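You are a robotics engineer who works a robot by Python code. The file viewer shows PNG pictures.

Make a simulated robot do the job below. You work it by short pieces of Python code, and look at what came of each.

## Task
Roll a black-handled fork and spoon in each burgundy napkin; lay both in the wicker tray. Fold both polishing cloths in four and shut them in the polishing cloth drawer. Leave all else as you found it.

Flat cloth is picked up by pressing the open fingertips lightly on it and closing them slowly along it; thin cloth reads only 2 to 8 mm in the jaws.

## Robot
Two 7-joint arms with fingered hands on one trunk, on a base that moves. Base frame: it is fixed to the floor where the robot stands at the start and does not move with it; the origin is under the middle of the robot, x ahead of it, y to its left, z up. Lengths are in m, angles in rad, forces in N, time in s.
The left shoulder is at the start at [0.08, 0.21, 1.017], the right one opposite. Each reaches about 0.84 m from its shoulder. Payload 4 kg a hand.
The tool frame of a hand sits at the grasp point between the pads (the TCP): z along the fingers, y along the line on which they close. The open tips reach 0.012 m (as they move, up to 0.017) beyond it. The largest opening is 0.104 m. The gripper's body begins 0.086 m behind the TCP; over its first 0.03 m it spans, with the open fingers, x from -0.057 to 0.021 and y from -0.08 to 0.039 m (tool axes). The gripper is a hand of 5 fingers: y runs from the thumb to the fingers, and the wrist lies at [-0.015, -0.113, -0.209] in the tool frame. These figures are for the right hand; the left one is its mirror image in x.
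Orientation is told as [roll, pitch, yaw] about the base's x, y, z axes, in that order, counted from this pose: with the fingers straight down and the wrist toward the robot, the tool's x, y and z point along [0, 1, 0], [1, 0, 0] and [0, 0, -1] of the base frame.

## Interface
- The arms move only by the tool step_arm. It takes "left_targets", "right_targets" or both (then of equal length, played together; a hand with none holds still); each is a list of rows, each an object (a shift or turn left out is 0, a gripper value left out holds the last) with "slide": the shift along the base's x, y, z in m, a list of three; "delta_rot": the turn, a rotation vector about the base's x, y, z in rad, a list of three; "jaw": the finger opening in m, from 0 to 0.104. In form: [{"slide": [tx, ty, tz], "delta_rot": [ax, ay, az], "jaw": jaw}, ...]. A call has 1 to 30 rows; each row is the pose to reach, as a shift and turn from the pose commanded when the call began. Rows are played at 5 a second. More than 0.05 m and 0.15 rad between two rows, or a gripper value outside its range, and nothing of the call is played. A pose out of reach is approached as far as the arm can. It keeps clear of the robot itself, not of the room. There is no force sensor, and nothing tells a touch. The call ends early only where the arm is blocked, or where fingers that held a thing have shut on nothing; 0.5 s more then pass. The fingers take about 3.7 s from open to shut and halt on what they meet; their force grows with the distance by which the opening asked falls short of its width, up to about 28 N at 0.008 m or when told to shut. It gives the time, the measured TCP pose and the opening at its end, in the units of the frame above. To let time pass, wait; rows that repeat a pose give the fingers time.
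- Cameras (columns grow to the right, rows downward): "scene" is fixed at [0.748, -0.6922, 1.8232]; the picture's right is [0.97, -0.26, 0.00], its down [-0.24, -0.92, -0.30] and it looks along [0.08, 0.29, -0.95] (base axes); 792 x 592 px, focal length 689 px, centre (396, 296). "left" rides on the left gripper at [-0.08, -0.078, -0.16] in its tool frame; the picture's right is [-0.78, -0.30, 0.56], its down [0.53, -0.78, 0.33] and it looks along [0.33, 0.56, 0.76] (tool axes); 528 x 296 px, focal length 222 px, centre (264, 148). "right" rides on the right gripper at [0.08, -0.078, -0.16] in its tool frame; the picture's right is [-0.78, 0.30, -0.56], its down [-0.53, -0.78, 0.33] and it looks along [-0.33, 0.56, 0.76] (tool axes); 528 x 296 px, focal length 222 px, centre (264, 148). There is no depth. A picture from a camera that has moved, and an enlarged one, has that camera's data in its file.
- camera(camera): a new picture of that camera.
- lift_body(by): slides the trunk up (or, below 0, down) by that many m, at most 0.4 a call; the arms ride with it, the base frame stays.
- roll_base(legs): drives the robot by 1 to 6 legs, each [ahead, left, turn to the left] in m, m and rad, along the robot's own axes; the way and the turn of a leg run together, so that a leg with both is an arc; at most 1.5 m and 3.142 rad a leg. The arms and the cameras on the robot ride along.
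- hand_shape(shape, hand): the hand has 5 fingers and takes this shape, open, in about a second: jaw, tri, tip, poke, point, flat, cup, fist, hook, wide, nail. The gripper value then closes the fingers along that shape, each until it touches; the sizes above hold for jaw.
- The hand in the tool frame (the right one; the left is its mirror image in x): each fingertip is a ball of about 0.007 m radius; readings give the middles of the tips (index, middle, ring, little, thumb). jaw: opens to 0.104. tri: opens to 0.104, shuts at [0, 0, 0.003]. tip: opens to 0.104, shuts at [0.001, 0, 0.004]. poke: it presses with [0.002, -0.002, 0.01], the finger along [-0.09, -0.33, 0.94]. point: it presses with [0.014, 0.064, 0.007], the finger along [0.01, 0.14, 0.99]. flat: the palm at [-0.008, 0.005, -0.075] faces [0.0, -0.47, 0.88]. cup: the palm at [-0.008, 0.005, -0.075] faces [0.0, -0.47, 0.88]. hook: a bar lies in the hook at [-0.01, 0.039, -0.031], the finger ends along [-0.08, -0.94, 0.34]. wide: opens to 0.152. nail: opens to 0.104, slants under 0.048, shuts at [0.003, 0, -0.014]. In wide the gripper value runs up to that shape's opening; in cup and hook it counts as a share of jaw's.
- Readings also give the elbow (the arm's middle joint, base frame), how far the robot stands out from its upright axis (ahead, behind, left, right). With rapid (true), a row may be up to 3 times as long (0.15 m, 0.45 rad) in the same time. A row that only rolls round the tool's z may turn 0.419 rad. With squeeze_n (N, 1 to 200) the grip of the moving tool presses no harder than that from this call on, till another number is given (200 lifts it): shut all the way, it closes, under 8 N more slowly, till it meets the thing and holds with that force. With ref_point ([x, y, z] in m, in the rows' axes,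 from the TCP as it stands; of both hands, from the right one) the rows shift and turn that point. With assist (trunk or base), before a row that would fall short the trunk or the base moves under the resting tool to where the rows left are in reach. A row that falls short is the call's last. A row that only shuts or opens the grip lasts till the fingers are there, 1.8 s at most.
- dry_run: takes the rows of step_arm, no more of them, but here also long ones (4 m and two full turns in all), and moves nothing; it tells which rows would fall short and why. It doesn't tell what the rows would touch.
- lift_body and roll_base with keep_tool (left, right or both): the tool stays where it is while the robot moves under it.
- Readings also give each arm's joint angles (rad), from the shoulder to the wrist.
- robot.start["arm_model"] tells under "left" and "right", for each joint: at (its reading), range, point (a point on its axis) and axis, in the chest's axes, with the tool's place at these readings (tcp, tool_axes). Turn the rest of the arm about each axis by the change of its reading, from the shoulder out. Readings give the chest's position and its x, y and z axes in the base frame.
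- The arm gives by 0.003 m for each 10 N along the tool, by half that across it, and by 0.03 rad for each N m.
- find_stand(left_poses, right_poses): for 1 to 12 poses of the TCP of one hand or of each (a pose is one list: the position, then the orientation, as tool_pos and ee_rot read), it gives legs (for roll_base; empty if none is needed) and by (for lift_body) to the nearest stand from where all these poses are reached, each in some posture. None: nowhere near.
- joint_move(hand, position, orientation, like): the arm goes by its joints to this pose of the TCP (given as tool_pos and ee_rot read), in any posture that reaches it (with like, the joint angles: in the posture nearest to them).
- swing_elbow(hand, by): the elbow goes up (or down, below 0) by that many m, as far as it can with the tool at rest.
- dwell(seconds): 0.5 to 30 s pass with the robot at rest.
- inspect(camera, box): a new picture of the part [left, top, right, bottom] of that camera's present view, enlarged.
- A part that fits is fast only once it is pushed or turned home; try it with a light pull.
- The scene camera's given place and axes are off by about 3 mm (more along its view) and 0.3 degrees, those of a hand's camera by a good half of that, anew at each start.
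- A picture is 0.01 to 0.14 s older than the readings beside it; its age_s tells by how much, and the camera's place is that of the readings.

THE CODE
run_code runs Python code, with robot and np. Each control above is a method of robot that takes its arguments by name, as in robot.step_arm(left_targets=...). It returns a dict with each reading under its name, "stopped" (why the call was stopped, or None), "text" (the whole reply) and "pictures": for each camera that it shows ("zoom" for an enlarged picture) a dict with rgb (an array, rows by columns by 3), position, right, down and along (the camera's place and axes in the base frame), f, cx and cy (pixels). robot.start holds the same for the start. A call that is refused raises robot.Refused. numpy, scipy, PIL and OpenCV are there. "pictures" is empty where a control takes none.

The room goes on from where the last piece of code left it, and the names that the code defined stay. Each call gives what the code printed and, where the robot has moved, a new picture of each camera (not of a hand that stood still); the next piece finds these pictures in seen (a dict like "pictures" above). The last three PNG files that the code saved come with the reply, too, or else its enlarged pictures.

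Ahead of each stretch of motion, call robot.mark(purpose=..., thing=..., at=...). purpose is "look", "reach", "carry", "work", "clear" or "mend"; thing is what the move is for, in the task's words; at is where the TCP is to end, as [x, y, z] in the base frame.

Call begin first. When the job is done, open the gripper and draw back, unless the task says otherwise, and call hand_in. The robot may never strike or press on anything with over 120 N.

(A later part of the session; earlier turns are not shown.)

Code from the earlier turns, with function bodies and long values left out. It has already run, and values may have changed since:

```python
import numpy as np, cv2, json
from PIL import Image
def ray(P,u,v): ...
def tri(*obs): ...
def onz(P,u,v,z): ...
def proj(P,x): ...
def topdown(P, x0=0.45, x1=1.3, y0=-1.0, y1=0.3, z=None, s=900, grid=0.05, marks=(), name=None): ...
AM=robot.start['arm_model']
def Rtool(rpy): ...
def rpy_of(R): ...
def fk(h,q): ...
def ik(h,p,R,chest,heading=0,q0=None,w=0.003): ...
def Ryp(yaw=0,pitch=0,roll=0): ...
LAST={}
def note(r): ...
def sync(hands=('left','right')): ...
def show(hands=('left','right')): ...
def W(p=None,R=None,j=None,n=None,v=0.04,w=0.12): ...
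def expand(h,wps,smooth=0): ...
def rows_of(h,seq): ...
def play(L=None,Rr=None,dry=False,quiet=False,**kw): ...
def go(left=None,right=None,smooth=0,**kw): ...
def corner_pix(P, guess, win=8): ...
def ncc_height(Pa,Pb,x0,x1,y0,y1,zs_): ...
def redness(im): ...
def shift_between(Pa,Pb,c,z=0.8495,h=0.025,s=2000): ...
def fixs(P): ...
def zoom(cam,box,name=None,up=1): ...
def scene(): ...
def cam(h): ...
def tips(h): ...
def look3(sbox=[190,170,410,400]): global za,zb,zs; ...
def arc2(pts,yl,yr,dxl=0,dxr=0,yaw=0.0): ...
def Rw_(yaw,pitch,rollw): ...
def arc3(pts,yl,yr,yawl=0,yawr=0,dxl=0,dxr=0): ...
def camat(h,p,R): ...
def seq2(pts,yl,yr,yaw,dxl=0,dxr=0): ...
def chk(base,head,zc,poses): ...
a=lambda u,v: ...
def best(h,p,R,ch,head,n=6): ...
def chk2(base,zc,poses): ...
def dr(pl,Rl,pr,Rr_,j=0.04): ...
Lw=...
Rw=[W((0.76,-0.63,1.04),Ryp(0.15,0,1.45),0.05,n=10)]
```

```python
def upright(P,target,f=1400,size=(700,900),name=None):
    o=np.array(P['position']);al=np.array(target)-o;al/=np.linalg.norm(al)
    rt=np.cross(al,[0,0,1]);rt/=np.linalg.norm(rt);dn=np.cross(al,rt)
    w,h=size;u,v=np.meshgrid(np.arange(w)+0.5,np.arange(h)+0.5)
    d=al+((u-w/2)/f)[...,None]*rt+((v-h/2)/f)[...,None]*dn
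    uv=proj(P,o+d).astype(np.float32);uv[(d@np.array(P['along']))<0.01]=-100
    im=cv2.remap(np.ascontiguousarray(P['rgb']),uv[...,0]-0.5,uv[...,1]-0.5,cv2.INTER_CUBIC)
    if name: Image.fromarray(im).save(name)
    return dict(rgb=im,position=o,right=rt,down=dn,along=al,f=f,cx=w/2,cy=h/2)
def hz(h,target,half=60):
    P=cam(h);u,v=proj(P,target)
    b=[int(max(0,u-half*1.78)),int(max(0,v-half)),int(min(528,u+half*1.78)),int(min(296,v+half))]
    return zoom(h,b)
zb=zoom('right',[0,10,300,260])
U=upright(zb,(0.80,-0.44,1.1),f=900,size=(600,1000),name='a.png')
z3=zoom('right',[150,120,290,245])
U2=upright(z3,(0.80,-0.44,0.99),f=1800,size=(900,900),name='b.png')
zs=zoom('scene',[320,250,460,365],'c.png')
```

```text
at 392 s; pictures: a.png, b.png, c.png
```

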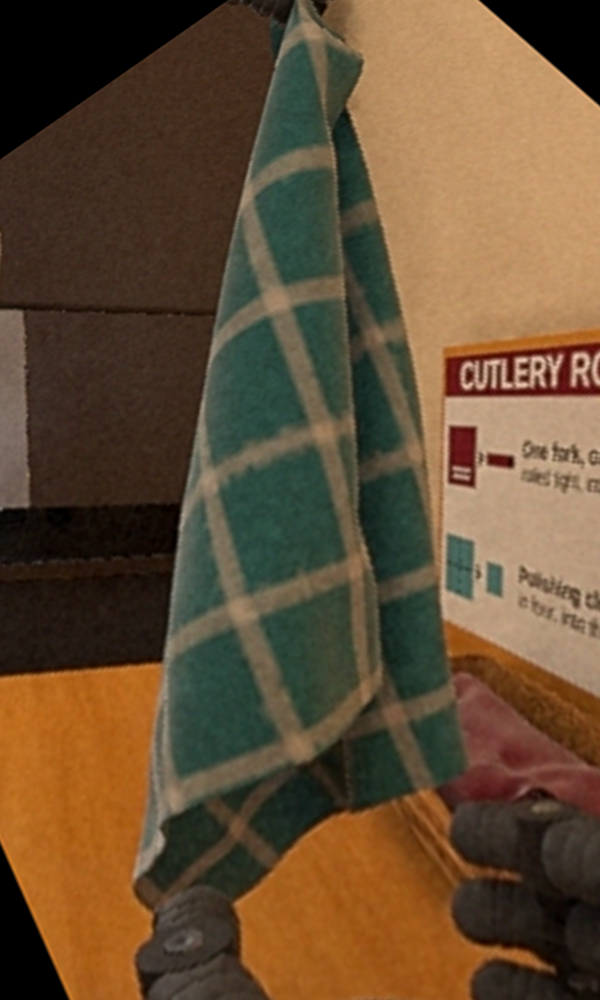

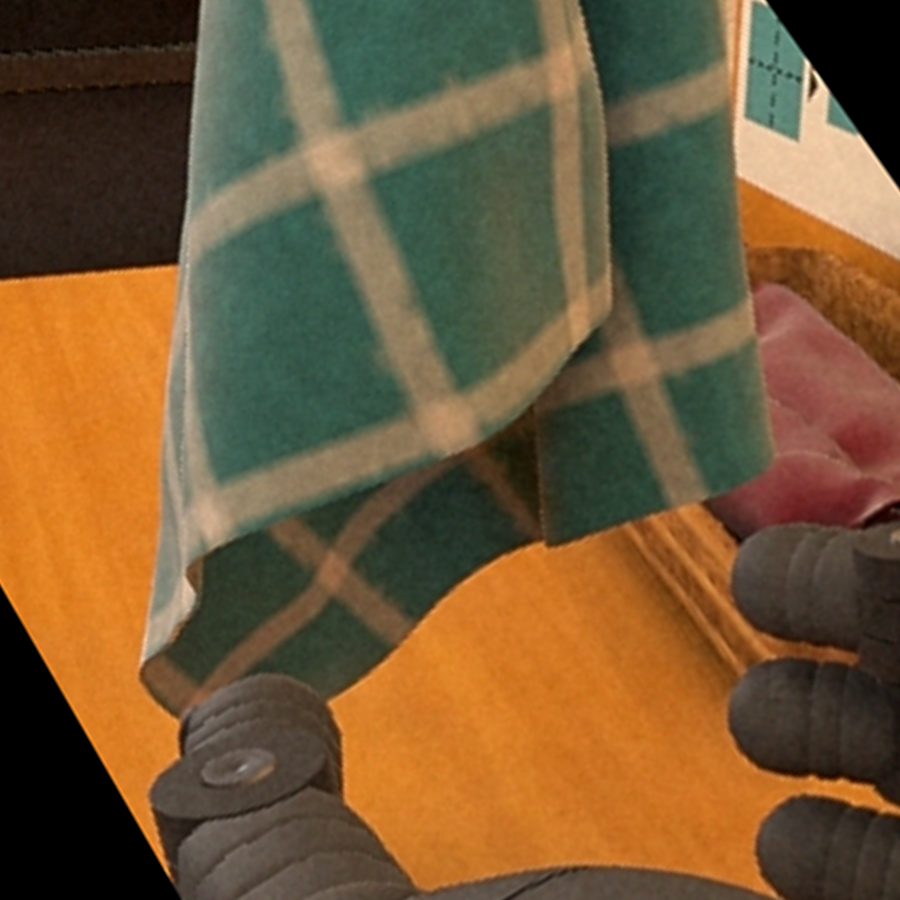

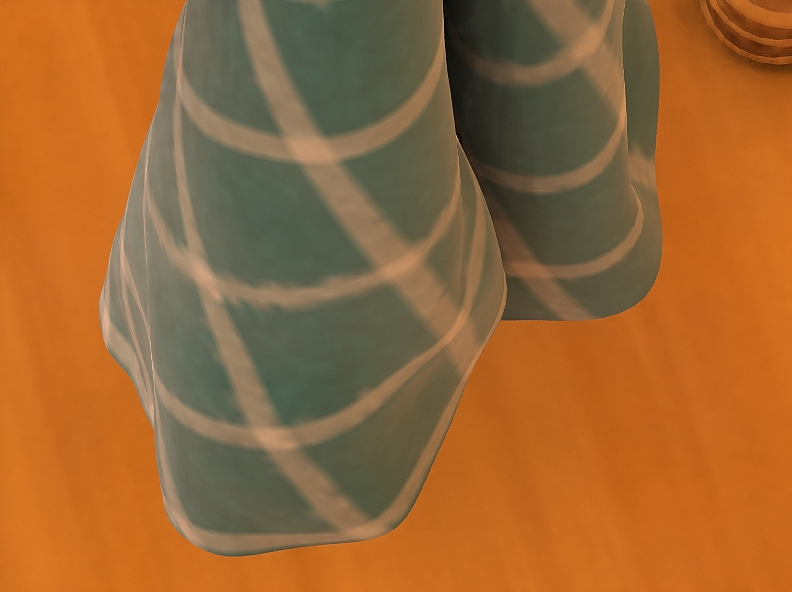

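```python
pts={'x12_26':((U2,445,428),(zs,355,525)),'x12_21':((U2,335,160),(zs,272,437)),'x7_21':((U2,563,78),(zs,452,335)),'x17_26':((U2,212,515),(zs,180,527)),
'x12_16':((U,207,480),(zs,212,282)),'x7_16':((U,323,437),(zs,402,263)),'x7_11':((U,277,300),(zs,312,150)),'far x':((U2,632,358),(zs,510,268)),'far edge':((U2,686,500),(zs,570,318))}
T={}
for k,v in pts.items():
    T[k]=tri(*v);print(k,T[k])
A=np.array(LAST['left_tool_pos'])
for k in T: print(k,np.linalg.norm(T[k][0]-A).round(3))
for uv in [(547,545),(535,405),(772,465),(610,315),(190,565),(143,675),(325,700)]:
    o,d=ray(U2,*uv);print(uv,[ (o+d*(y-o[1])/d[1]).round(3) for y in(-0.48,-0.44,-0.40)])
```

```text
x12_26 (array([ 0.7802, -0.5088,  1.0236]), [0.0005, 0.0005])
x12_21 (array([ 0.7652, -0.4952,  1.0689]), [0.0001, 0.0001])
x7_21 (array([ 0.8087, -0.4856,  1.0789]), [0.0, 0.0])
x17_26 (array([ 0.7407, -0.4946,  1.0053]), [0.0003, 0.0003])
x12_16 (array([ 0.7588, -0.4702,  1.1116]), [0.0016, 0.0016])
x7_16 (array([ 0.7982, -0.4811,  1.1271]), [0.0006, 0.0006])
x7_11 (array([ 0.7839, -0.4694,  1.1763]), [0.0004, 0.0004])
far x (array([ 0.8333, -0.456 ,  1.0138]), [0.0019, 0.0019])
far edge (array([ 0.846 , -0.4626,  0.9825]), [0.0005, 0.0005])
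x12_26 0.291
x12_21 0.246
x7_21 0.231
x17_26 0.31
x12_16 0.199
x7_16 0.183
x7_11 0.134
far x 0.291
far edge 0.324
(547, 545) [array([ 0.81 , -0.48 ,  0.984]), array([ 0.823, -0.44 ,  0.964]), array([ 0.836, -0.4  ,  0.944])]
(535, 405) [array([ 0.806, -0.48 ,  1.015]), array([ 0.819, -0.44 ,  0.999]), array([ 0.832, -0.4  ,  0.983])]
(772, 465) [array([ 0.858, -0.48 ,  0.996]), array([ 0.877, -0.44 ,  0.978]), array([ 0.897, -0.4  ,  0.96 ])]
(610, 315) [array([ 0.821, -0.48 ,  1.032]), array([ 0.836, -0.44 ,  1.018]), array([ 0.851, -0.4  ,  1.004])]
(190, 565) [array([ 0.738, -0.48 ,  0.989]), array([ 0.742, -0.44 ,  0.969]), array([ 0.746, -0.4  ,  0.95 ])]
(143, 675) [array([ 0.728, -0.48 ,  0.966]), array([ 0.73 , -0.44 ,  0.944]), array([ 0.733, -0.4  ,  0.922])]
(325, 700) [array([ 0.763, -0.48 ,  0.955]), array([ 0.771, -0.44 ,  0.932]), array([ 0.778, -0.4  ,  0.908])]
at 392 s; pictures: none, as the robot has not moved
```

```python
def Rair(psi,tilt):
    # handshake pose of the right hand: yaw psi (0 = fingers to +y), fingers tilted up
    return Ryp(psi,0,np.pi/2+tilt)
Rg=Rair(-0.8,0.55);print(Rg.round(3))
U2_old=dict(U2);U2_old['position']=U2['position']+np.array([0,0,0.09])
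G=np.array([0.84,-0.462,0.975+0.09+0.028])
pre=G-0.017*Rg[:,1]-0.09*Rg[:,2];print(pre)
Lw=[W((0.80,-0.42,1.31),n=1),W((0.80,-0.42,1.38),n=5),W((0.80,-0.42,1.39),n=2)]
Rw=[W((0.765,-0.58,1.035),Rair(-0.4,0.28),0.042,n=6),W(pre,Rg,0.038,n=5)]
go(Lw,Rw,dry=True)
for p,R in [(pre,Rg),(G,Rg)]:
    q,e,pts_=ik('right',p,R,LAST['chest position'],0.045,np.array(LAST['right_joint angles']));print(e,q.round(2),pts_[3].round(2),pts_[5].round(2))
    C=camat('right',p,R);print(C['position'].round(3),proj(C,(0.815,-0.462,1.065)))
```

```text
[[-0.375  0.697  0.612]
 [-0.364 -0.717  0.594]
 [ 0.853  0.     0.523]]
[ 0.77311526 -0.50326131  1.04595815]
every row is in reach
left fingertips at the last pose, as now bent (base frame): [[0.81, -0.428, 1.395], [0.81, -0.411, 1.395], [0.805, -0.395, 1.394], [0.798, -0.379, 1.406], [0.797, -0.423, 1.388]]
right fingertips at the last pose, as now bent (base frame): [[0.795, -0.528, 1.053], [0.802, -0.522, 1.038], [0.806, -0.519, 1.023], [0.806, -0.522, 1.003], [0.752, -0.48, 1.047]]
8.545759295479658e-05 [ 1.63 -0.88 -0.75  1.23  1.92 -1.3  -0.98] [ 0.37 -0.46  1.14] [ 0.57 -0.54  0.92]
[ 0.59  -0.573  1.03 ] [239.25229987 207.24993735]
9.570143525057275e-05 [ 1.81 -1.02 -0.91  1.18  1.77 -1.2  -1.05] [ 0.42 -0.44  1.17] [ 0.64 -0.5   0.97]
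[ 0.657 -0.532  1.077] [288.20998615 212.6537652 ]
at 392 s; pictures: scene
```

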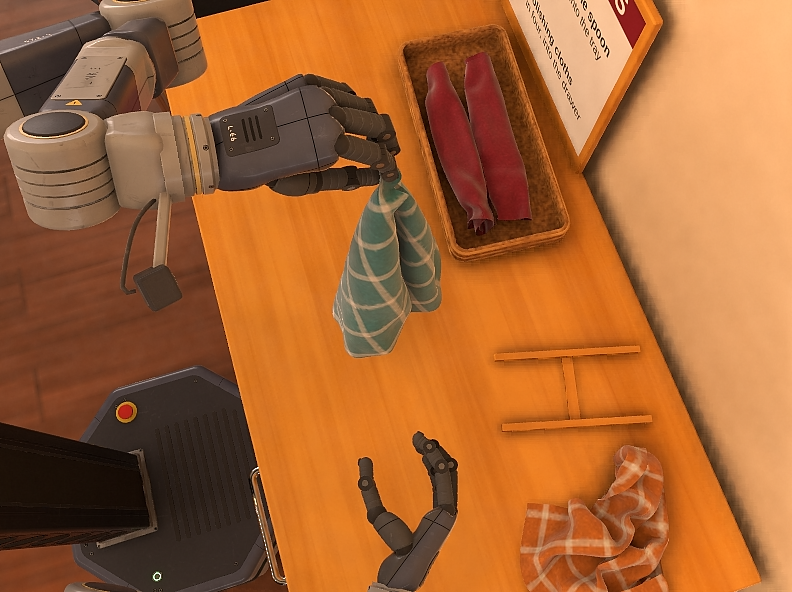

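```python
sh=np.array([0,-0.07,0.14])
U2_old['position']=U2['position']+sh
G=np.array([0.84,-0.462,0.975+0.028])+sh
pre=G-0.017*Rg[:,1]-0.10*Rg[:,2];print(pre)
Lw=[W(np.array([0.80,-0.42,1.30])+sh,n=10)]
Rw=[W((0.755,-0.66,1.05),Rair(-0.4,0.28),0.042,n=7),W(pre,Rg,0.038,n=6)]
go(Lw,Rw,dry=True)
go(Lw,Rw)
zb=zoom('right',[130,90,360,296],'b.png',2)
U3=upright(zb,G,f=1100,size=(900,900),name='a.png')
zs=zoom('scene',[300,220,490,460],'c.png')
print(LAST['right_joint angles'],tips('right'))
```

```text
[ 0.76699962 -0.5792009   1.09073128]
every row is in reach
left fingertips at the last pose, as now bent (base frame): [[0.81, -0.498, 1.445], [0.81, -0.481, 1.445], [0.805, -0.465, 1.444], [0.798, -0.449, 1.456], [0.797, -0.493, 1.438]]
right fingertips at the last pose, as now bent (base frame): [[0.789, -0.604, 1.097], [0.796, -0.598, 1.083], [0.8, -0.595, 1.067], [0.8, -0.598, 1.047], [0.746, -0.556, 1.092]]
t 395.3 stopped None
left [ 0.8002 -0.4915  1.4405] [ 0.007 -0.704 -0.002] gap 0.0083 err mm [ 0.2 -1.5  0.5] elbow [0.663, -0.258, 1.341]
right [ 0.7673 -0.5813  1.0906] [ 2.119  0.004 -0.801] gap 0.0383 err mm [ 0.3 -2.1 -0.1] elbow [0.282, -0.574, 1.066]
[1.054, -0.536, -0.799, 1.545, 2.522, -0.834, -0.998] [[ 0.7864 -0.5999  1.0975]
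 [ 0.7914 -0.5936  1.0837]
 [ 0.7964 -0.5902  1.0685]
 [ 0.7956 -0.5935  1.0486]
 [ 0.7506 -0.5611  1.0921]]
at 398 s; pictures: scene, right, left, b.png, a.png, c.png
```

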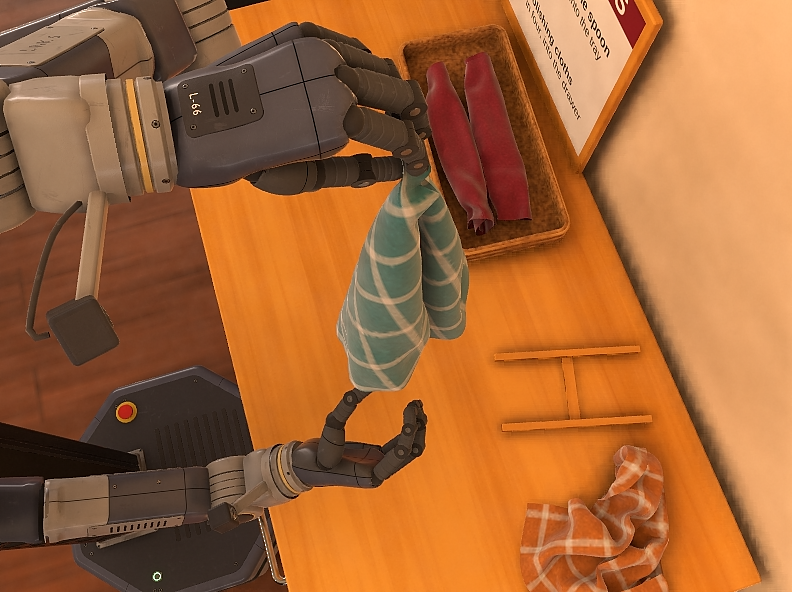

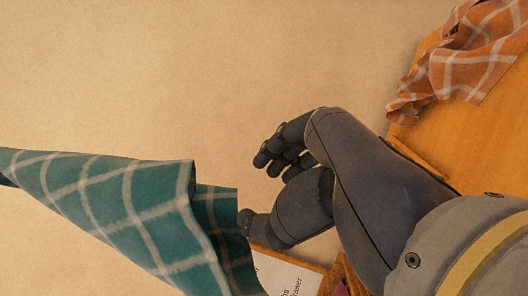

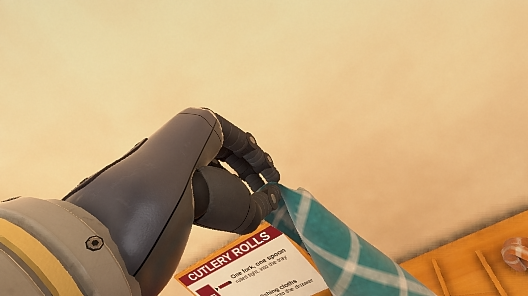

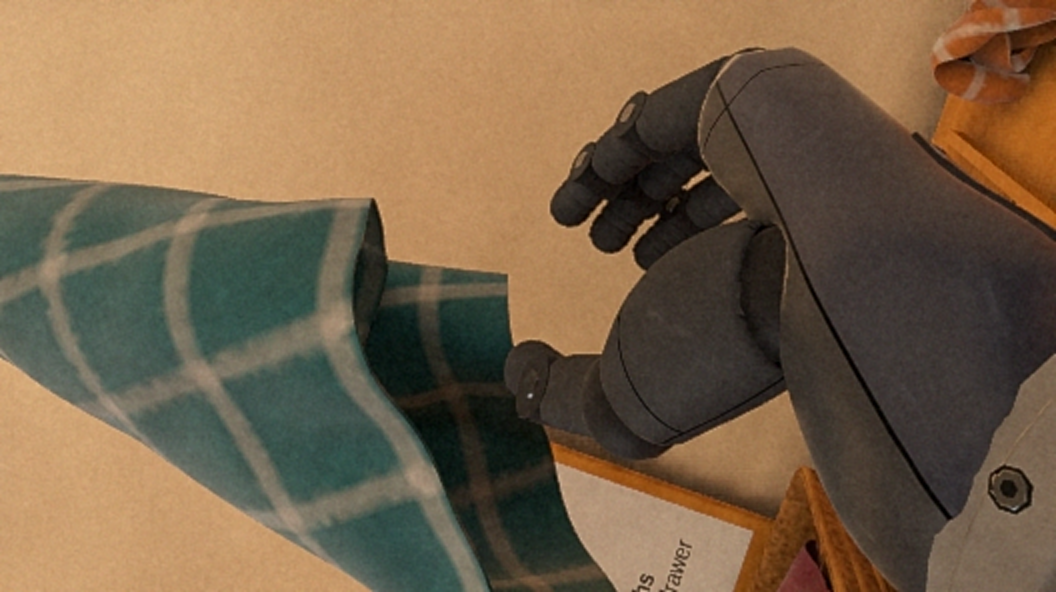

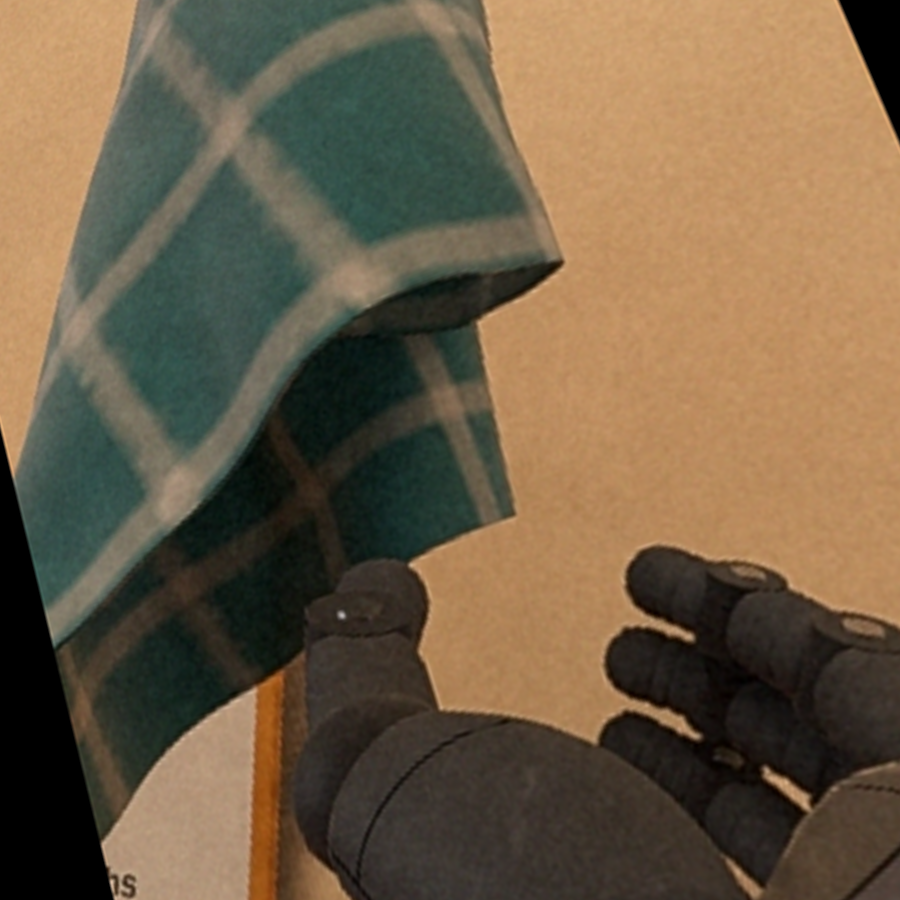

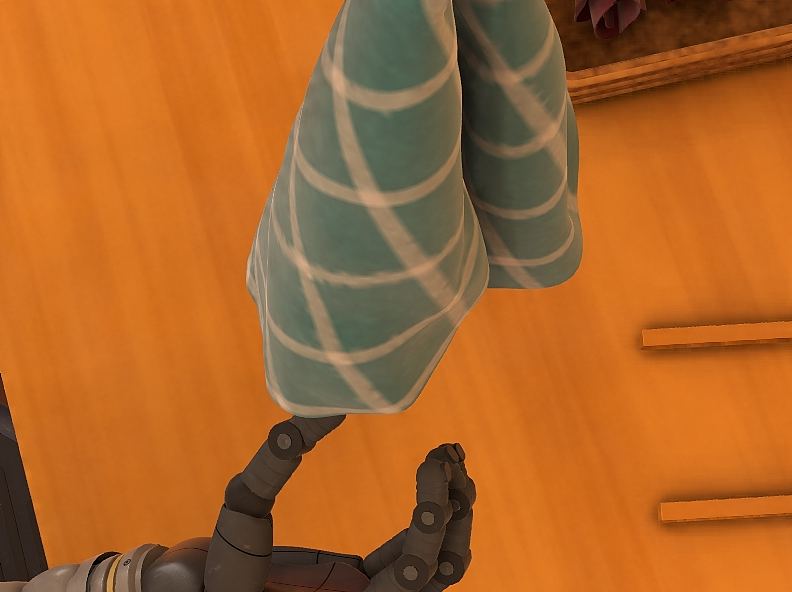

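```python
robot.mark(purpose="work",thing="green polishing cloth: turn its free edge to the right hand",at=[0.80,-0.49,1.44])
Lw=[W((0.80,-0.49,1.44),Ryp(-1.35,-0.7),n=11)]
go(Lw,None,dry=True)
go(Lw,None)
zb=zoom('right',[130,90,360,296],None,2)
U3=upright(zb,G,f=1100,size=(900,900),name='a.png')
zs=zoom('scene',[300,170,500,440],'c.png')
```

```text
every row is in reach
left fingertips at the last pose, as now bent (base frame): [[0.796, -0.503, 1.445], [0.813, -0.499, 1.445], [0.827, -0.49, 1.444], [0.841, -0.48, 1.456], [0.798, -0.489, 1.438]]
t 402.0 stopped None
left [ 0.8007 -0.4922  1.4397] [ 0.003 -0.705 -1.354] gap 0.0083 err mm [ 0.7 -2.2 -0.3] elbow [0.65, -0.221, 1.253]
at 404 s; pictures: scene, left, a.png, c.png
```

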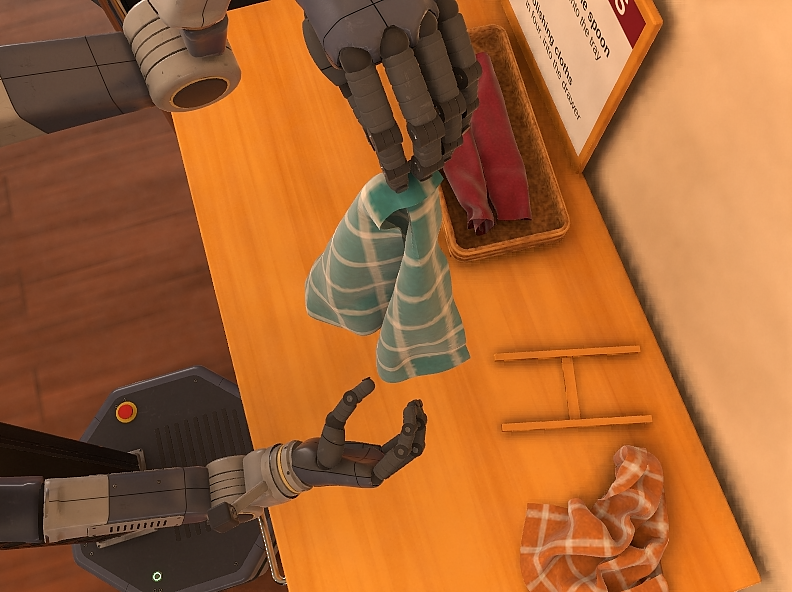

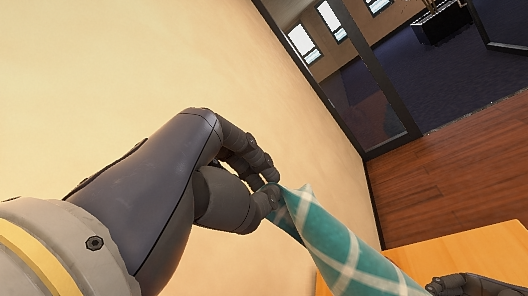

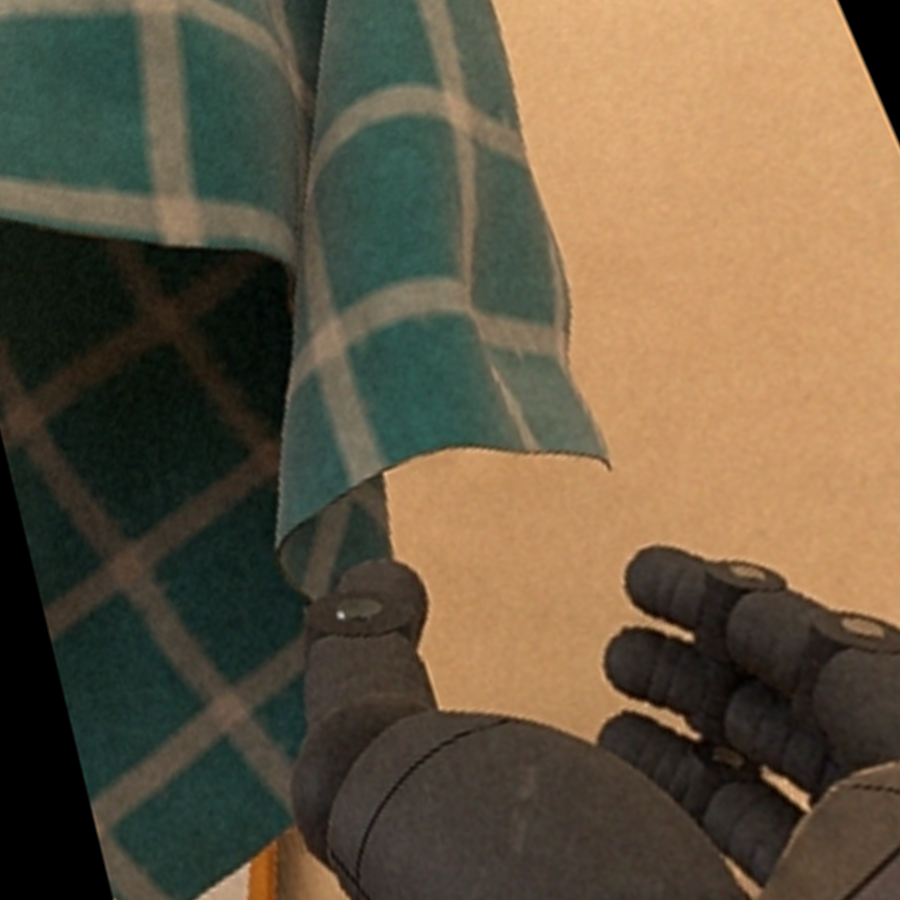

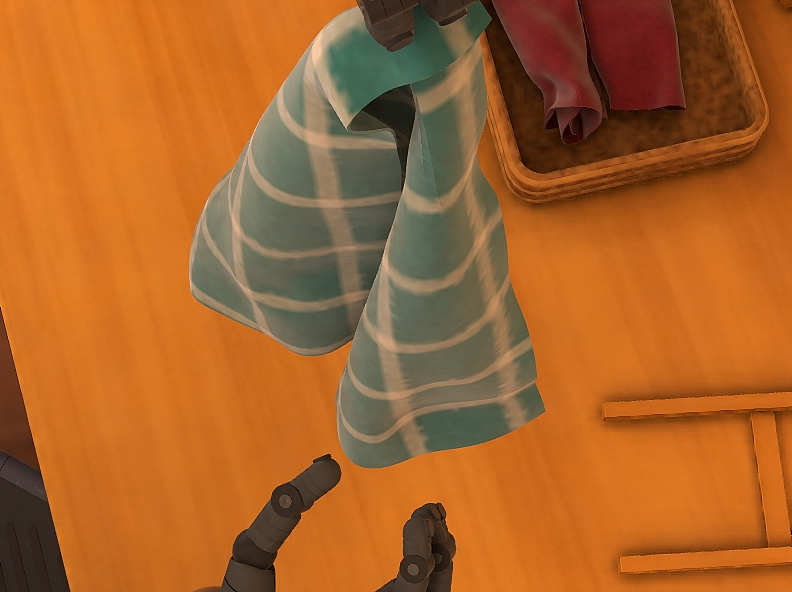

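```python
D,res=tri((U3,610,468),(zs,545,412));print('D',D,res)
for k,v in {'s2':((U3,368,477),(zs,418,455)),'s1':((U3,531,449),(zs,517,428)),'x1':((U3,470,312),(zs,510,392)),'x2':((U3,330,340),(zs,403,420))}.items(): print(k,tri(*v))
print(LAST['left_joint angles'])
lo,hi=np.array(AM['left']['range']).T
for p in [(0.80,-0.49,1.34),(0.74,-0.52,1.34)]:
  for yw in(-1.9,-2.1,-2.3):
    for pt in(-0.7,-0.45):
        q,e,pp=ik('left',p,Ryp(yw,pt),LAST['chest position'],0.045,np.array(LAST['left_joint angles']))
        print(p,yw,pt,'%.4f'%e,np.min(np.minimum(q-lo,hi-q)).round(2),q.round(2),pp[3].round(2))
for ps in(0.4,0.6,0.8):
    q,e,pp=ik('right',(0.78,-0.58,1.04),Rair(ps,0),LAST['chest position'],0.045,np.array([0.77,0.16,-0.29,1.48,1.53,-1.66,0]));print(ps,'%.4f'%e,q.round(2),pp[3].round(2),pp[5].round(2))
```

```text
D [ 0.8588 -0.566   1.1391] [0.0033, 0.0033]
s2 (array([ 0.79  , -0.5517,  1.1226]), [0.0143, 0.0143])
s1 (array([ 0.8409, -0.5609,  1.14  ]), [0.0064, 0.0064])
x1 (array([ 0.8361, -0.5491,  1.176 ]), [0.0088, 0.0088])
x2 (array([ 0.7859, -0.5419,  1.1527]), [0.0125, 0.0125])
[0.168, 1.417, -0.255, 1.314, 1.539, -1.52, -0.408]
(0.8, -0.49, 1.34) -1.9 -0.7 0.0001 0.13 [ 0.04  1.37 -0.21  0.84  1.76 -1.88 -0.99] [ 0.65 -0.26  1.24]
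(0.8, -0.49, 1.34) -1.9 -0.45 0.0001 0.07 [ 0.03  1.5  -0.33  0.8   1.67 -1.94 -0.98] [ 0.66 -0.26  1.28]
(0.8, -0.49, 1.34) -2.1 -0.7 0.0003 0.03 [ 0.04  1.54 -0.52  0.51  2.06 -1.98 -1.22] [ 0.66 -0.25  1.29]
(0.8, -0.49, 1.34) -2.1 -0.45 0.0004 0.03 [ 0.05  1.67 -0.75  0.51  2.07 -1.98 -1.24] [ 0.66 -0.24  1.33]
(0.8, -0.49, 1.34) -2.3 -0.7 0.0256 0.03 [ 0.09  1.71 -1.34  0.43  2.83 -1.98 -1.44] [ 0.66 -0.22  1.35]
(0.8, -0.49, 1.34) -2.3 -0.45 0.0215 0.03 [ 0.06  1.85 -1.56  0.43  2.83 -1.98 -1.51] [ 0.65 -0.23  1.4 ]
(0.74, -0.52, 1.34) -1.9 -0.7 0.0000 0.23 [ 0.03  1.22 -0.25  1.19  1.8  -1.78 -0.79] [ 0.64 -0.26  1.2 ]
(0.74, -0.52, 1.34) -1.9 -0.45 0.0000 0.14 [ 0.02  1.37 -0.35  1.14  1.72 -1.86 -0.75] [ 0.65 -0.26  1.24]
(0.74, -0.52, 1.34) -2.1 -0.7 0.0001 0.07 [-0.05  1.32 -0.22  0.96  1.85 -1.94 -0.93] [ 0.65 -0.28  1.22]
(0.74, -0.52, 1.34) -2.1 -0.45 0.0001 0.03 [-0.03  1.45 -0.38  0.94  1.81 -1.98 -0.92] [ 0.66 -0.27  1.26]
(0.74, -0.52, 1.34) -2.3 -0.7 0.0003 0.03 [ 0.01  1.49 -0.64  0.69  2.24 -1.98 -1.15] [ 0.66 -0.25  1.28]
(0.74, -0.52, 1.34) -2.3 -0.45 0.0003 0.03 [ 0.03  1.63 -0.83  0.71  2.23 -1.98 -1.19] [ 0.66 -0.25  1.32]
0.4 0.0000 [ 0.55  0.38 -0.32  1.11  1.69 -1.54 -0.09] [ 0.46 -0.75  1.03] [ 0.76 -0.82  1.02]
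0.6 0.0001 [ 0.47  0.55 -0.31  0.88  1.71 -1.7  -0.16] [ 0.51 -0.77  1.05] [ 0.8  -0.82  1.02]
0.8 0.0001 [ 0.37  0.73 -0.3   0.6   1.7  -1.86 -0.27] [ 0.56 -0.77  1.08] [ 0.85 -0.81  1.02]
at 404 s; pictures: none, as the robot has not moved
```

```python
robot.mark(purpose="reach",thing="green polishing cloth, second corner",at=[0.77,-0.575,1.06])
Lw=[W(n=2),W((0.76,-0.49,1.34),Ryp(-1.95,-0.65),n=15)]
Rw=[W((0.775,-0.67,1.07),Rair(-0.35,0.35),0.044,n=5),W((0.81,-0.685,1.06),Rair(0.45,0.0),0.05,n=9)]
go(Lw,Rw,dry=True)
go(Lw,Rw)
note(robot.dwell(seconds=1.5));
```

```text
every row is in reach
left fingertips at the last pose, as now bent (base frame): [[0.751, -0.499, 1.345], [0.767, -0.505, 1.344], [0.783, -0.506, 1.344], [0.801, -0.506, 1.356], [0.76, -0.489, 1.338]]
right fingertips at the last pose, as now bent (base frame): [[0.832, -0.672, 1.066], [0.832, -0.672, 1.049], [0.834, -0.674, 1.033], [0.841, -0.685, 1.018], [0.784, -0.696, 1.06]]
t 409.8 stopped None
left [ 0.7605 -0.4927  1.3397] [ 0.003 -0.655 -1.951] gap 0.0083 err mm [ 0.5 -2.7 -0.3] elbow [0.646, -0.242, 1.224]
right [ 0.8099 -0.6872  1.0598] [1.574 0.002 0.449] gap 0.0493 err mm [-0.1 -2.2 -0.2] elbow [0.518, -0.809, 1.071]
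at 412 s; pictures: scene, right, left
```

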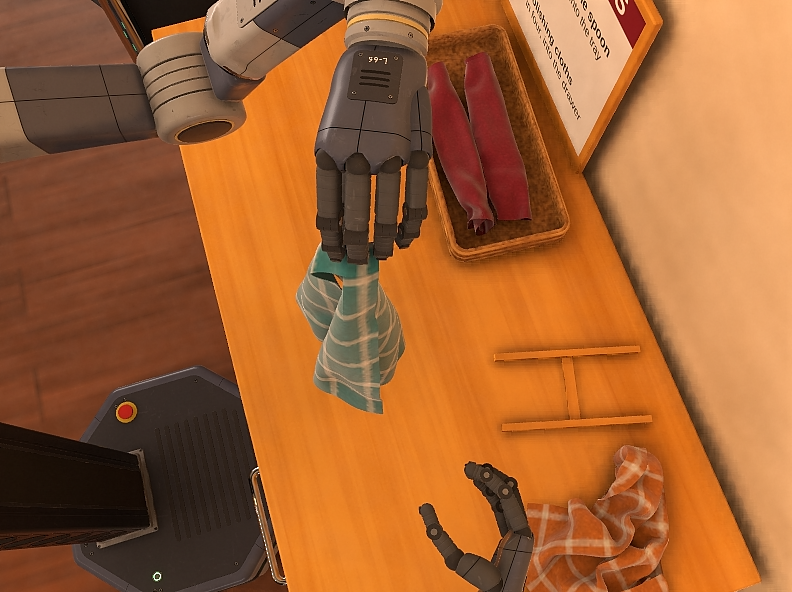

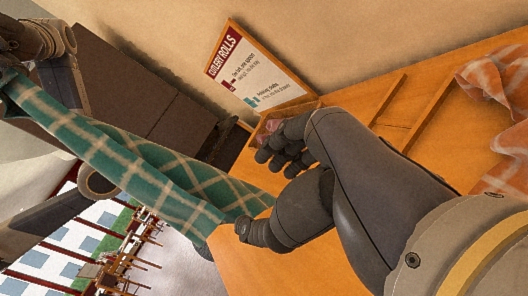

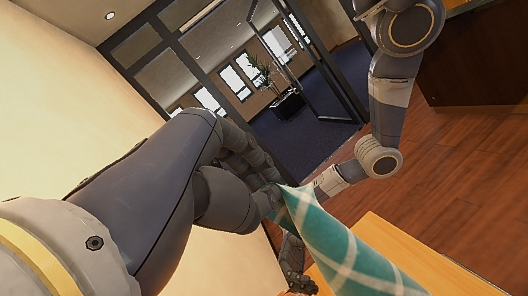

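```python
zb=zoom('right',[100,60,340,280],None,2)
zs=zoom('scene',[280,200,470,470],'c.png')
U3=upright(zb,(0.77,-0.57,1.06),f=1100,size=(900,900),name='a.png')
print(tips('right'))
```

```text
[[ 0.8371 -0.67    1.0653]
 [ 0.8366 -0.6693  1.0479]
 [ 0.8391 -0.6731  1.0312]
 [ 0.8457 -0.6837  1.0178]
 [ 0.7787 -0.6994  1.0602]]
at 412 s; pictures: c.png, a.png
```

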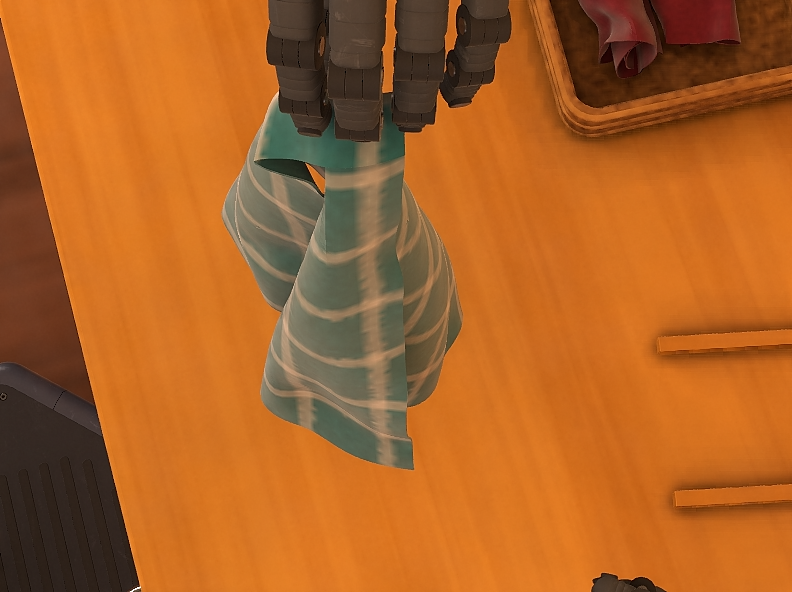

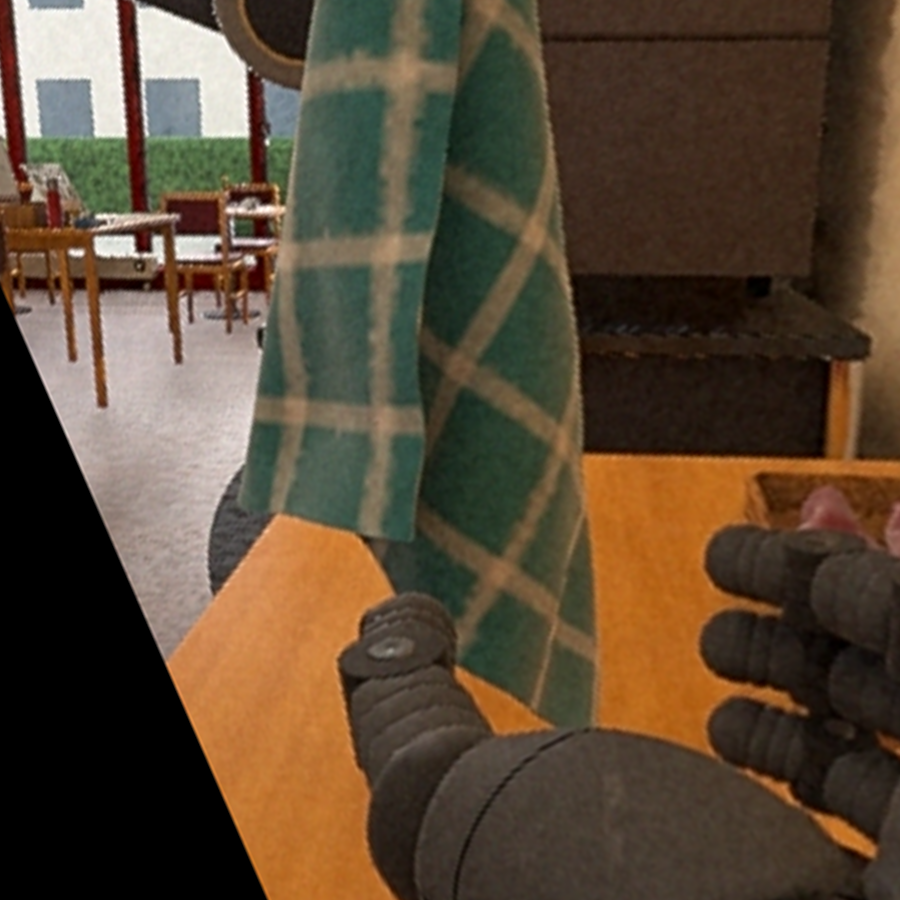

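```python
T={}
for k,v in {'D':((U3,413,540),(zs,413,470)),'s1':((U3,371,535),(zs,388,465)),'s2':((U3,280,513),(zs,308,428)),'x1':((U3,381,418),(zs,385,432)),'x2':((U3,293,412),(zs,305,395)),'e1':((U3,422,420),(zs,411,440)),'x1b':((U3,385,250),(zs,378,405))}.items(): T[k]=tri(*v);print(k,T[k])
```

```text
D (array([ 0.7617, -0.5821,  1.0372]), [0.0004, 0.0004])
s1 (array([ 0.7492, -0.5763,  1.0361]), [0.0009, 0.0009])
s2 (array([ 0.7135, -0.546 ,  1.031 ]), [0.0007, 0.0007])
x1 (array([ 0.7511, -0.5645,  1.0674]), [0.0017, 0.0017])
x2 (array([ 0.7165, -0.5349,  1.0612]), [0.0015, 0.0015])
e1 (array([ 0.7633, -0.5718,  1.0689]), [0.0009, 0.0009])
x1b (array([ 0.7513, -0.5589,  1.1143]), [0.0011, 0.0011])
at 412 s; pictures: none, as the robot has not moved
```

```python
Rg=Rair(0.65,0.0);G=np.array([0.742,-0.556,1.064])
Rw=[W(G-0.075*Rg[:,2],Rg,0.04,n=3),W(G-0.02*Rg[:,2],n=3),W(G,n=2),W(j=0.0,n=7),W(n=2)]
go(None,Rw,dry=True)
go(None,Rw,squeeze_n=12)
zb=zoom('right',[150,100,350,280],'b.png',2)
zs=zoom('scene',[280,250,470,470],'c.png')
```

```text
every row is in reach
right fingertips at the last pose, as now bent (base frame): [[0.765, -0.536, 1.07], [0.765, -0.536, 1.053], [0.768, -0.538, 1.036], [0.776, -0.547, 1.022], [0.714, -0.576, 1.064]]
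t 418.2 stopped None
right [ 0.7424 -0.5577  1.0638] [1.574 0.003 0.644] gap 0.0 err mm [ 0.4 -1.7 -0.2] elbow [0.475, -0.761, 1.037]
at 420 s; pictures: scene, right, b.png, c.png
```

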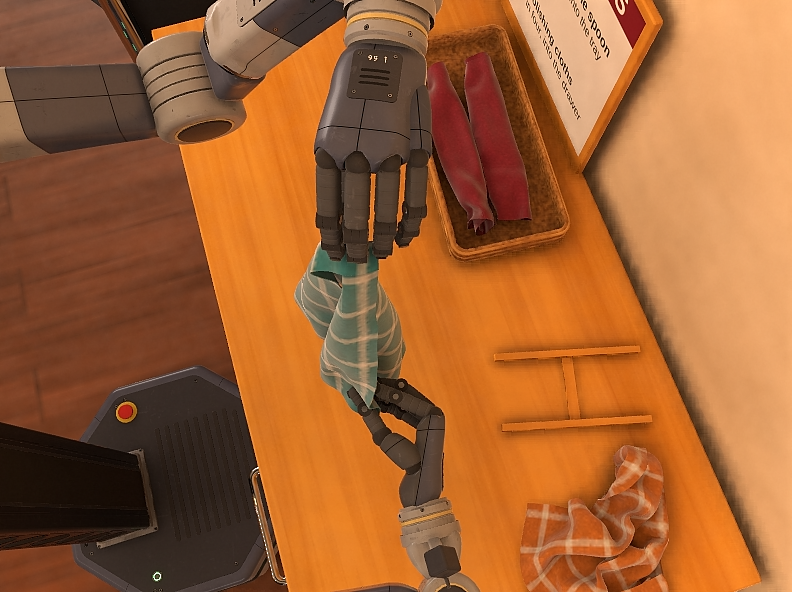

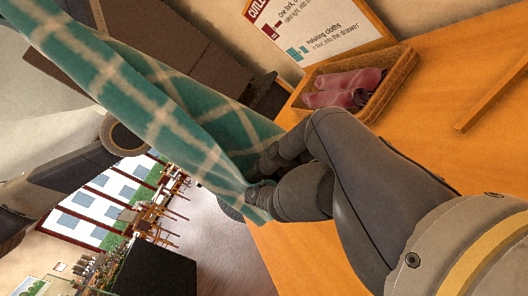

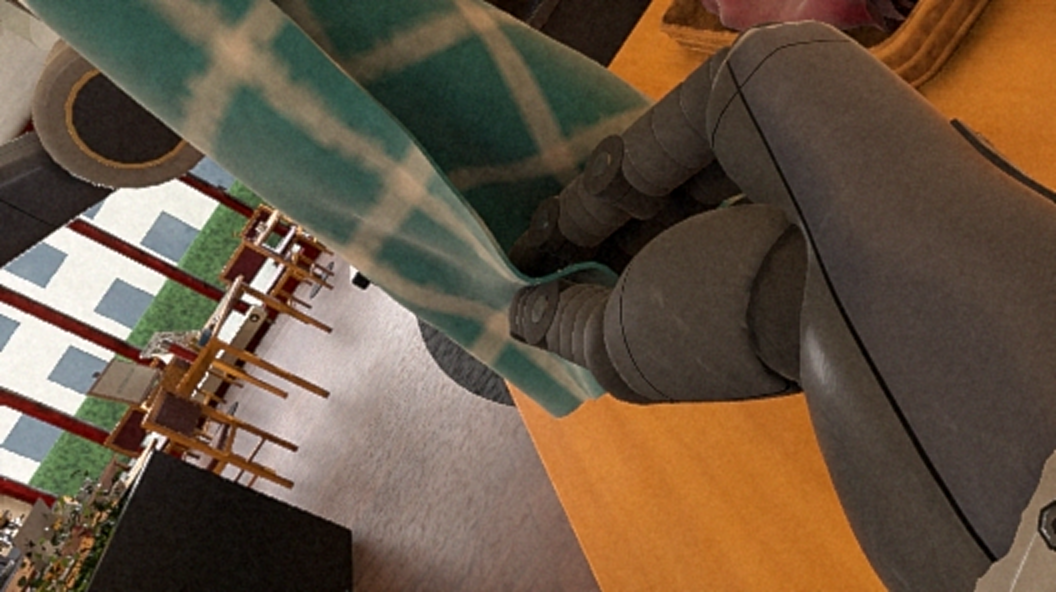

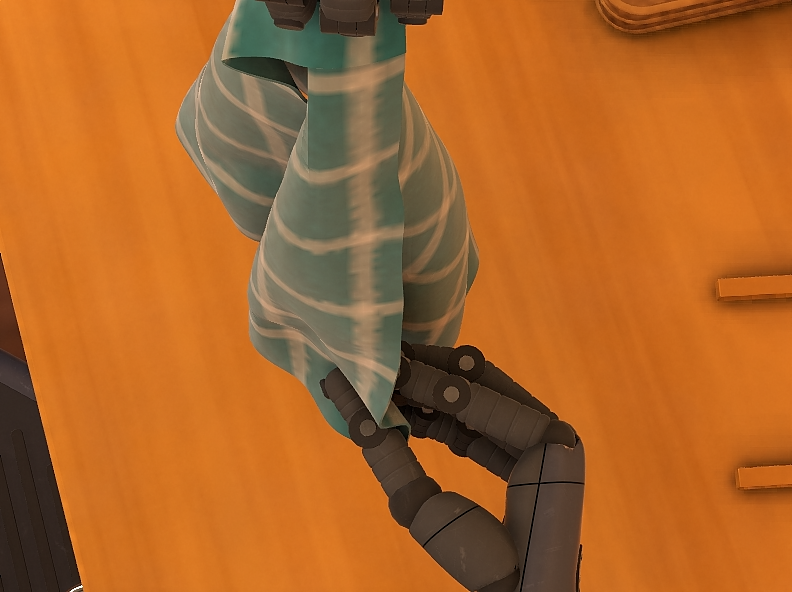

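```python
robot.mark(purpose="work",thing="green polishing cloth: spread it between both hands",at=[0.835,-0.62,1.175])
Lw=[W((0.79,-0.41,1.28),Ryp(-1.72,-0.6),n=8),W((0.828,-0.341,1.175),Ryp(-1.45,-0.55),n=9)]
Rw=[W((0.785,-0.615,1.135),Ryp(0.3,-0.1,0.85),n=8),W((0.835,-0.618,1.175),Ryp(0.0,-0.25,0.1),n=9)]
go(Lw,Rw,smooth=1,dry=True)
go(Lw,Rw,smooth=1)
Image.fromarray(np.vstack([cam('left')['rgb'],cam('right')['rgb']])).resize((1056,1184),Image.BICUBIC).save('h.png')
zs=zoom('scene',[280,130,560,560],'c.png')
```

```text
every row is in reach
left fingertips at the last pose, as now bent (base frame): [[0.823, -0.354, 1.179], [0.84, -0.352, 1.178], [0.855, -0.345, 1.179], [0.871, -0.338, 1.191], [0.827, -0.34, 1.173]]
right fingertips at the last pose, as now bent (base frame): [[0.841, -0.612, 1.172], [0.839, -0.631, 1.17], [0.836, -0.647, 1.171], [0.835, -0.664, 1.182], [0.83, -0.619, 1.169]]
t 424.2 stopped None
left [ 0.8283 -0.3425  1.175 ] [ 0.002 -0.555 -1.45 ] gap 0.0083 err mm [ 0.3 -1.5  0. ] elbow [0.563, -0.158, 1.131]
right [ 0.8344 -0.6199  1.1743] [ 0.107 -0.25   0.002] gap 0.0 err mm [-0.6 -1.9 -0.7] elbow [0.57, -0.807, 1.106]
at 426 s; pictures: scene, right, left, h.png, c.png
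```

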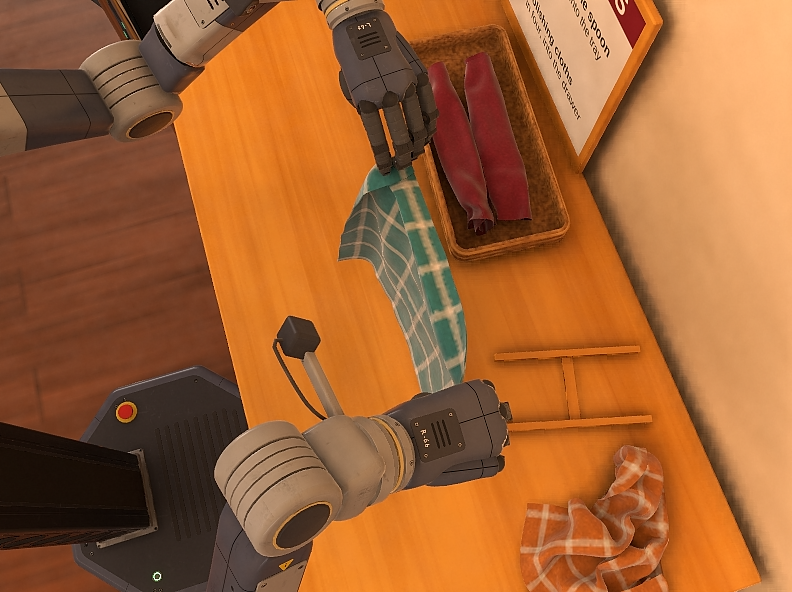

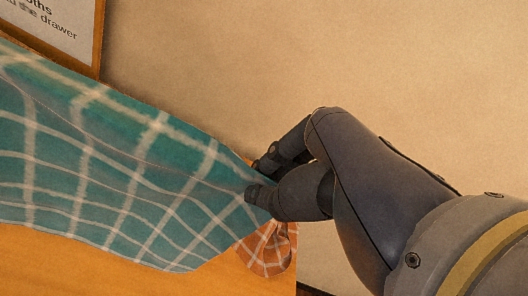

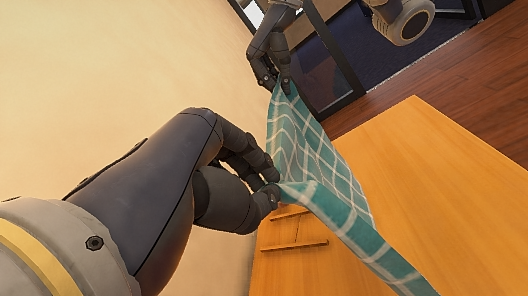

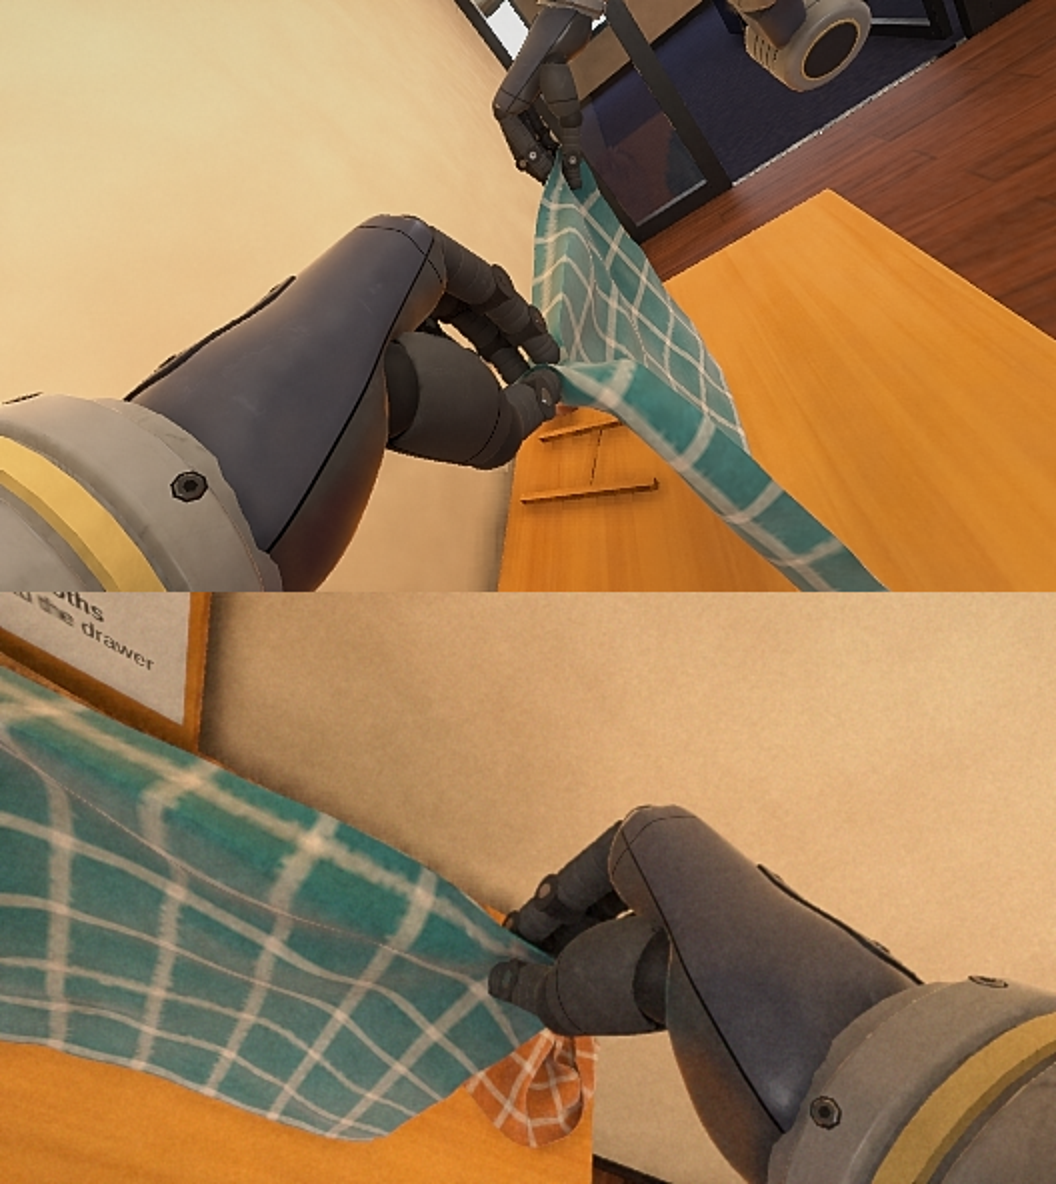

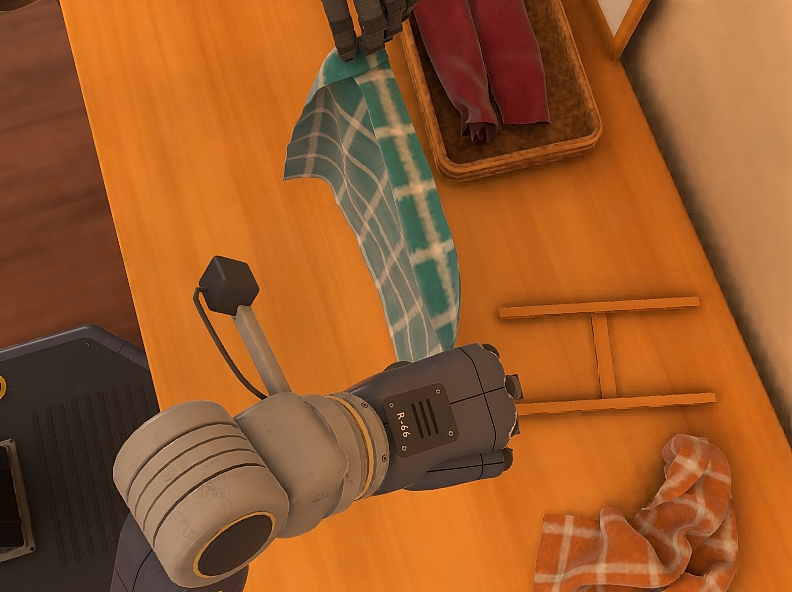

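```python
Lw=[W((0.828,-0.339,1.175),Ryp(-1.65,-1.1),n=6)]
Rw=[W((0.835,-0.619,1.175),Ryp(0.0,-0.25,0.0),n=6)]
go(Lw,Rw,dry=True)
go(Lw,Rw)
Image.fromarray(np.vstack([cam('left')['rgb'],cam('right')['rgb']])).resize((1056,1184),Image.BICUBIC).save('h.png')
zs=zoom('scene',[300,130,520,420],'c.png');print(LAST['left_joint angles'])
```

```text
every row is in reach
left fingertips at the last pose, as now bent (base frame): [[0.821, -0.348, 1.184], [0.838, -0.349, 1.183], [0.855, -0.346, 1.181], [0.871, -0.336, 1.188], [0.827, -0.339, 1.172]]
right fingertips at the last pose, as now bent (base frame): [[0.842, -0.613, 1.171], [0.839, -0.632, 1.171], [0.835, -0.648, 1.174], [0.834, -0.664, 1.187], [0.83, -0.62, 1.169]]
t 427.3 stopped None
left [ 0.828  -0.3409  1.1756] [ 0.01  -1.103 -1.658] gap 0.0083 err mm [ 0.  -1.9  0.6] elbow [0.572, -0.187, 1.125]
right [ 0.8346 -0.6214  1.1743] [ 0.002 -0.251  0.003] gap 0.0 err mm [-0.4 -2.4 -0.7] elbow [0.581, -0.805, 1.116]
[0.387, 0.939, -0.208, 0.733, 1.96, -1.916, -1.417]
at 428 s; pictures: scene, right, left, h.png, c.png
```

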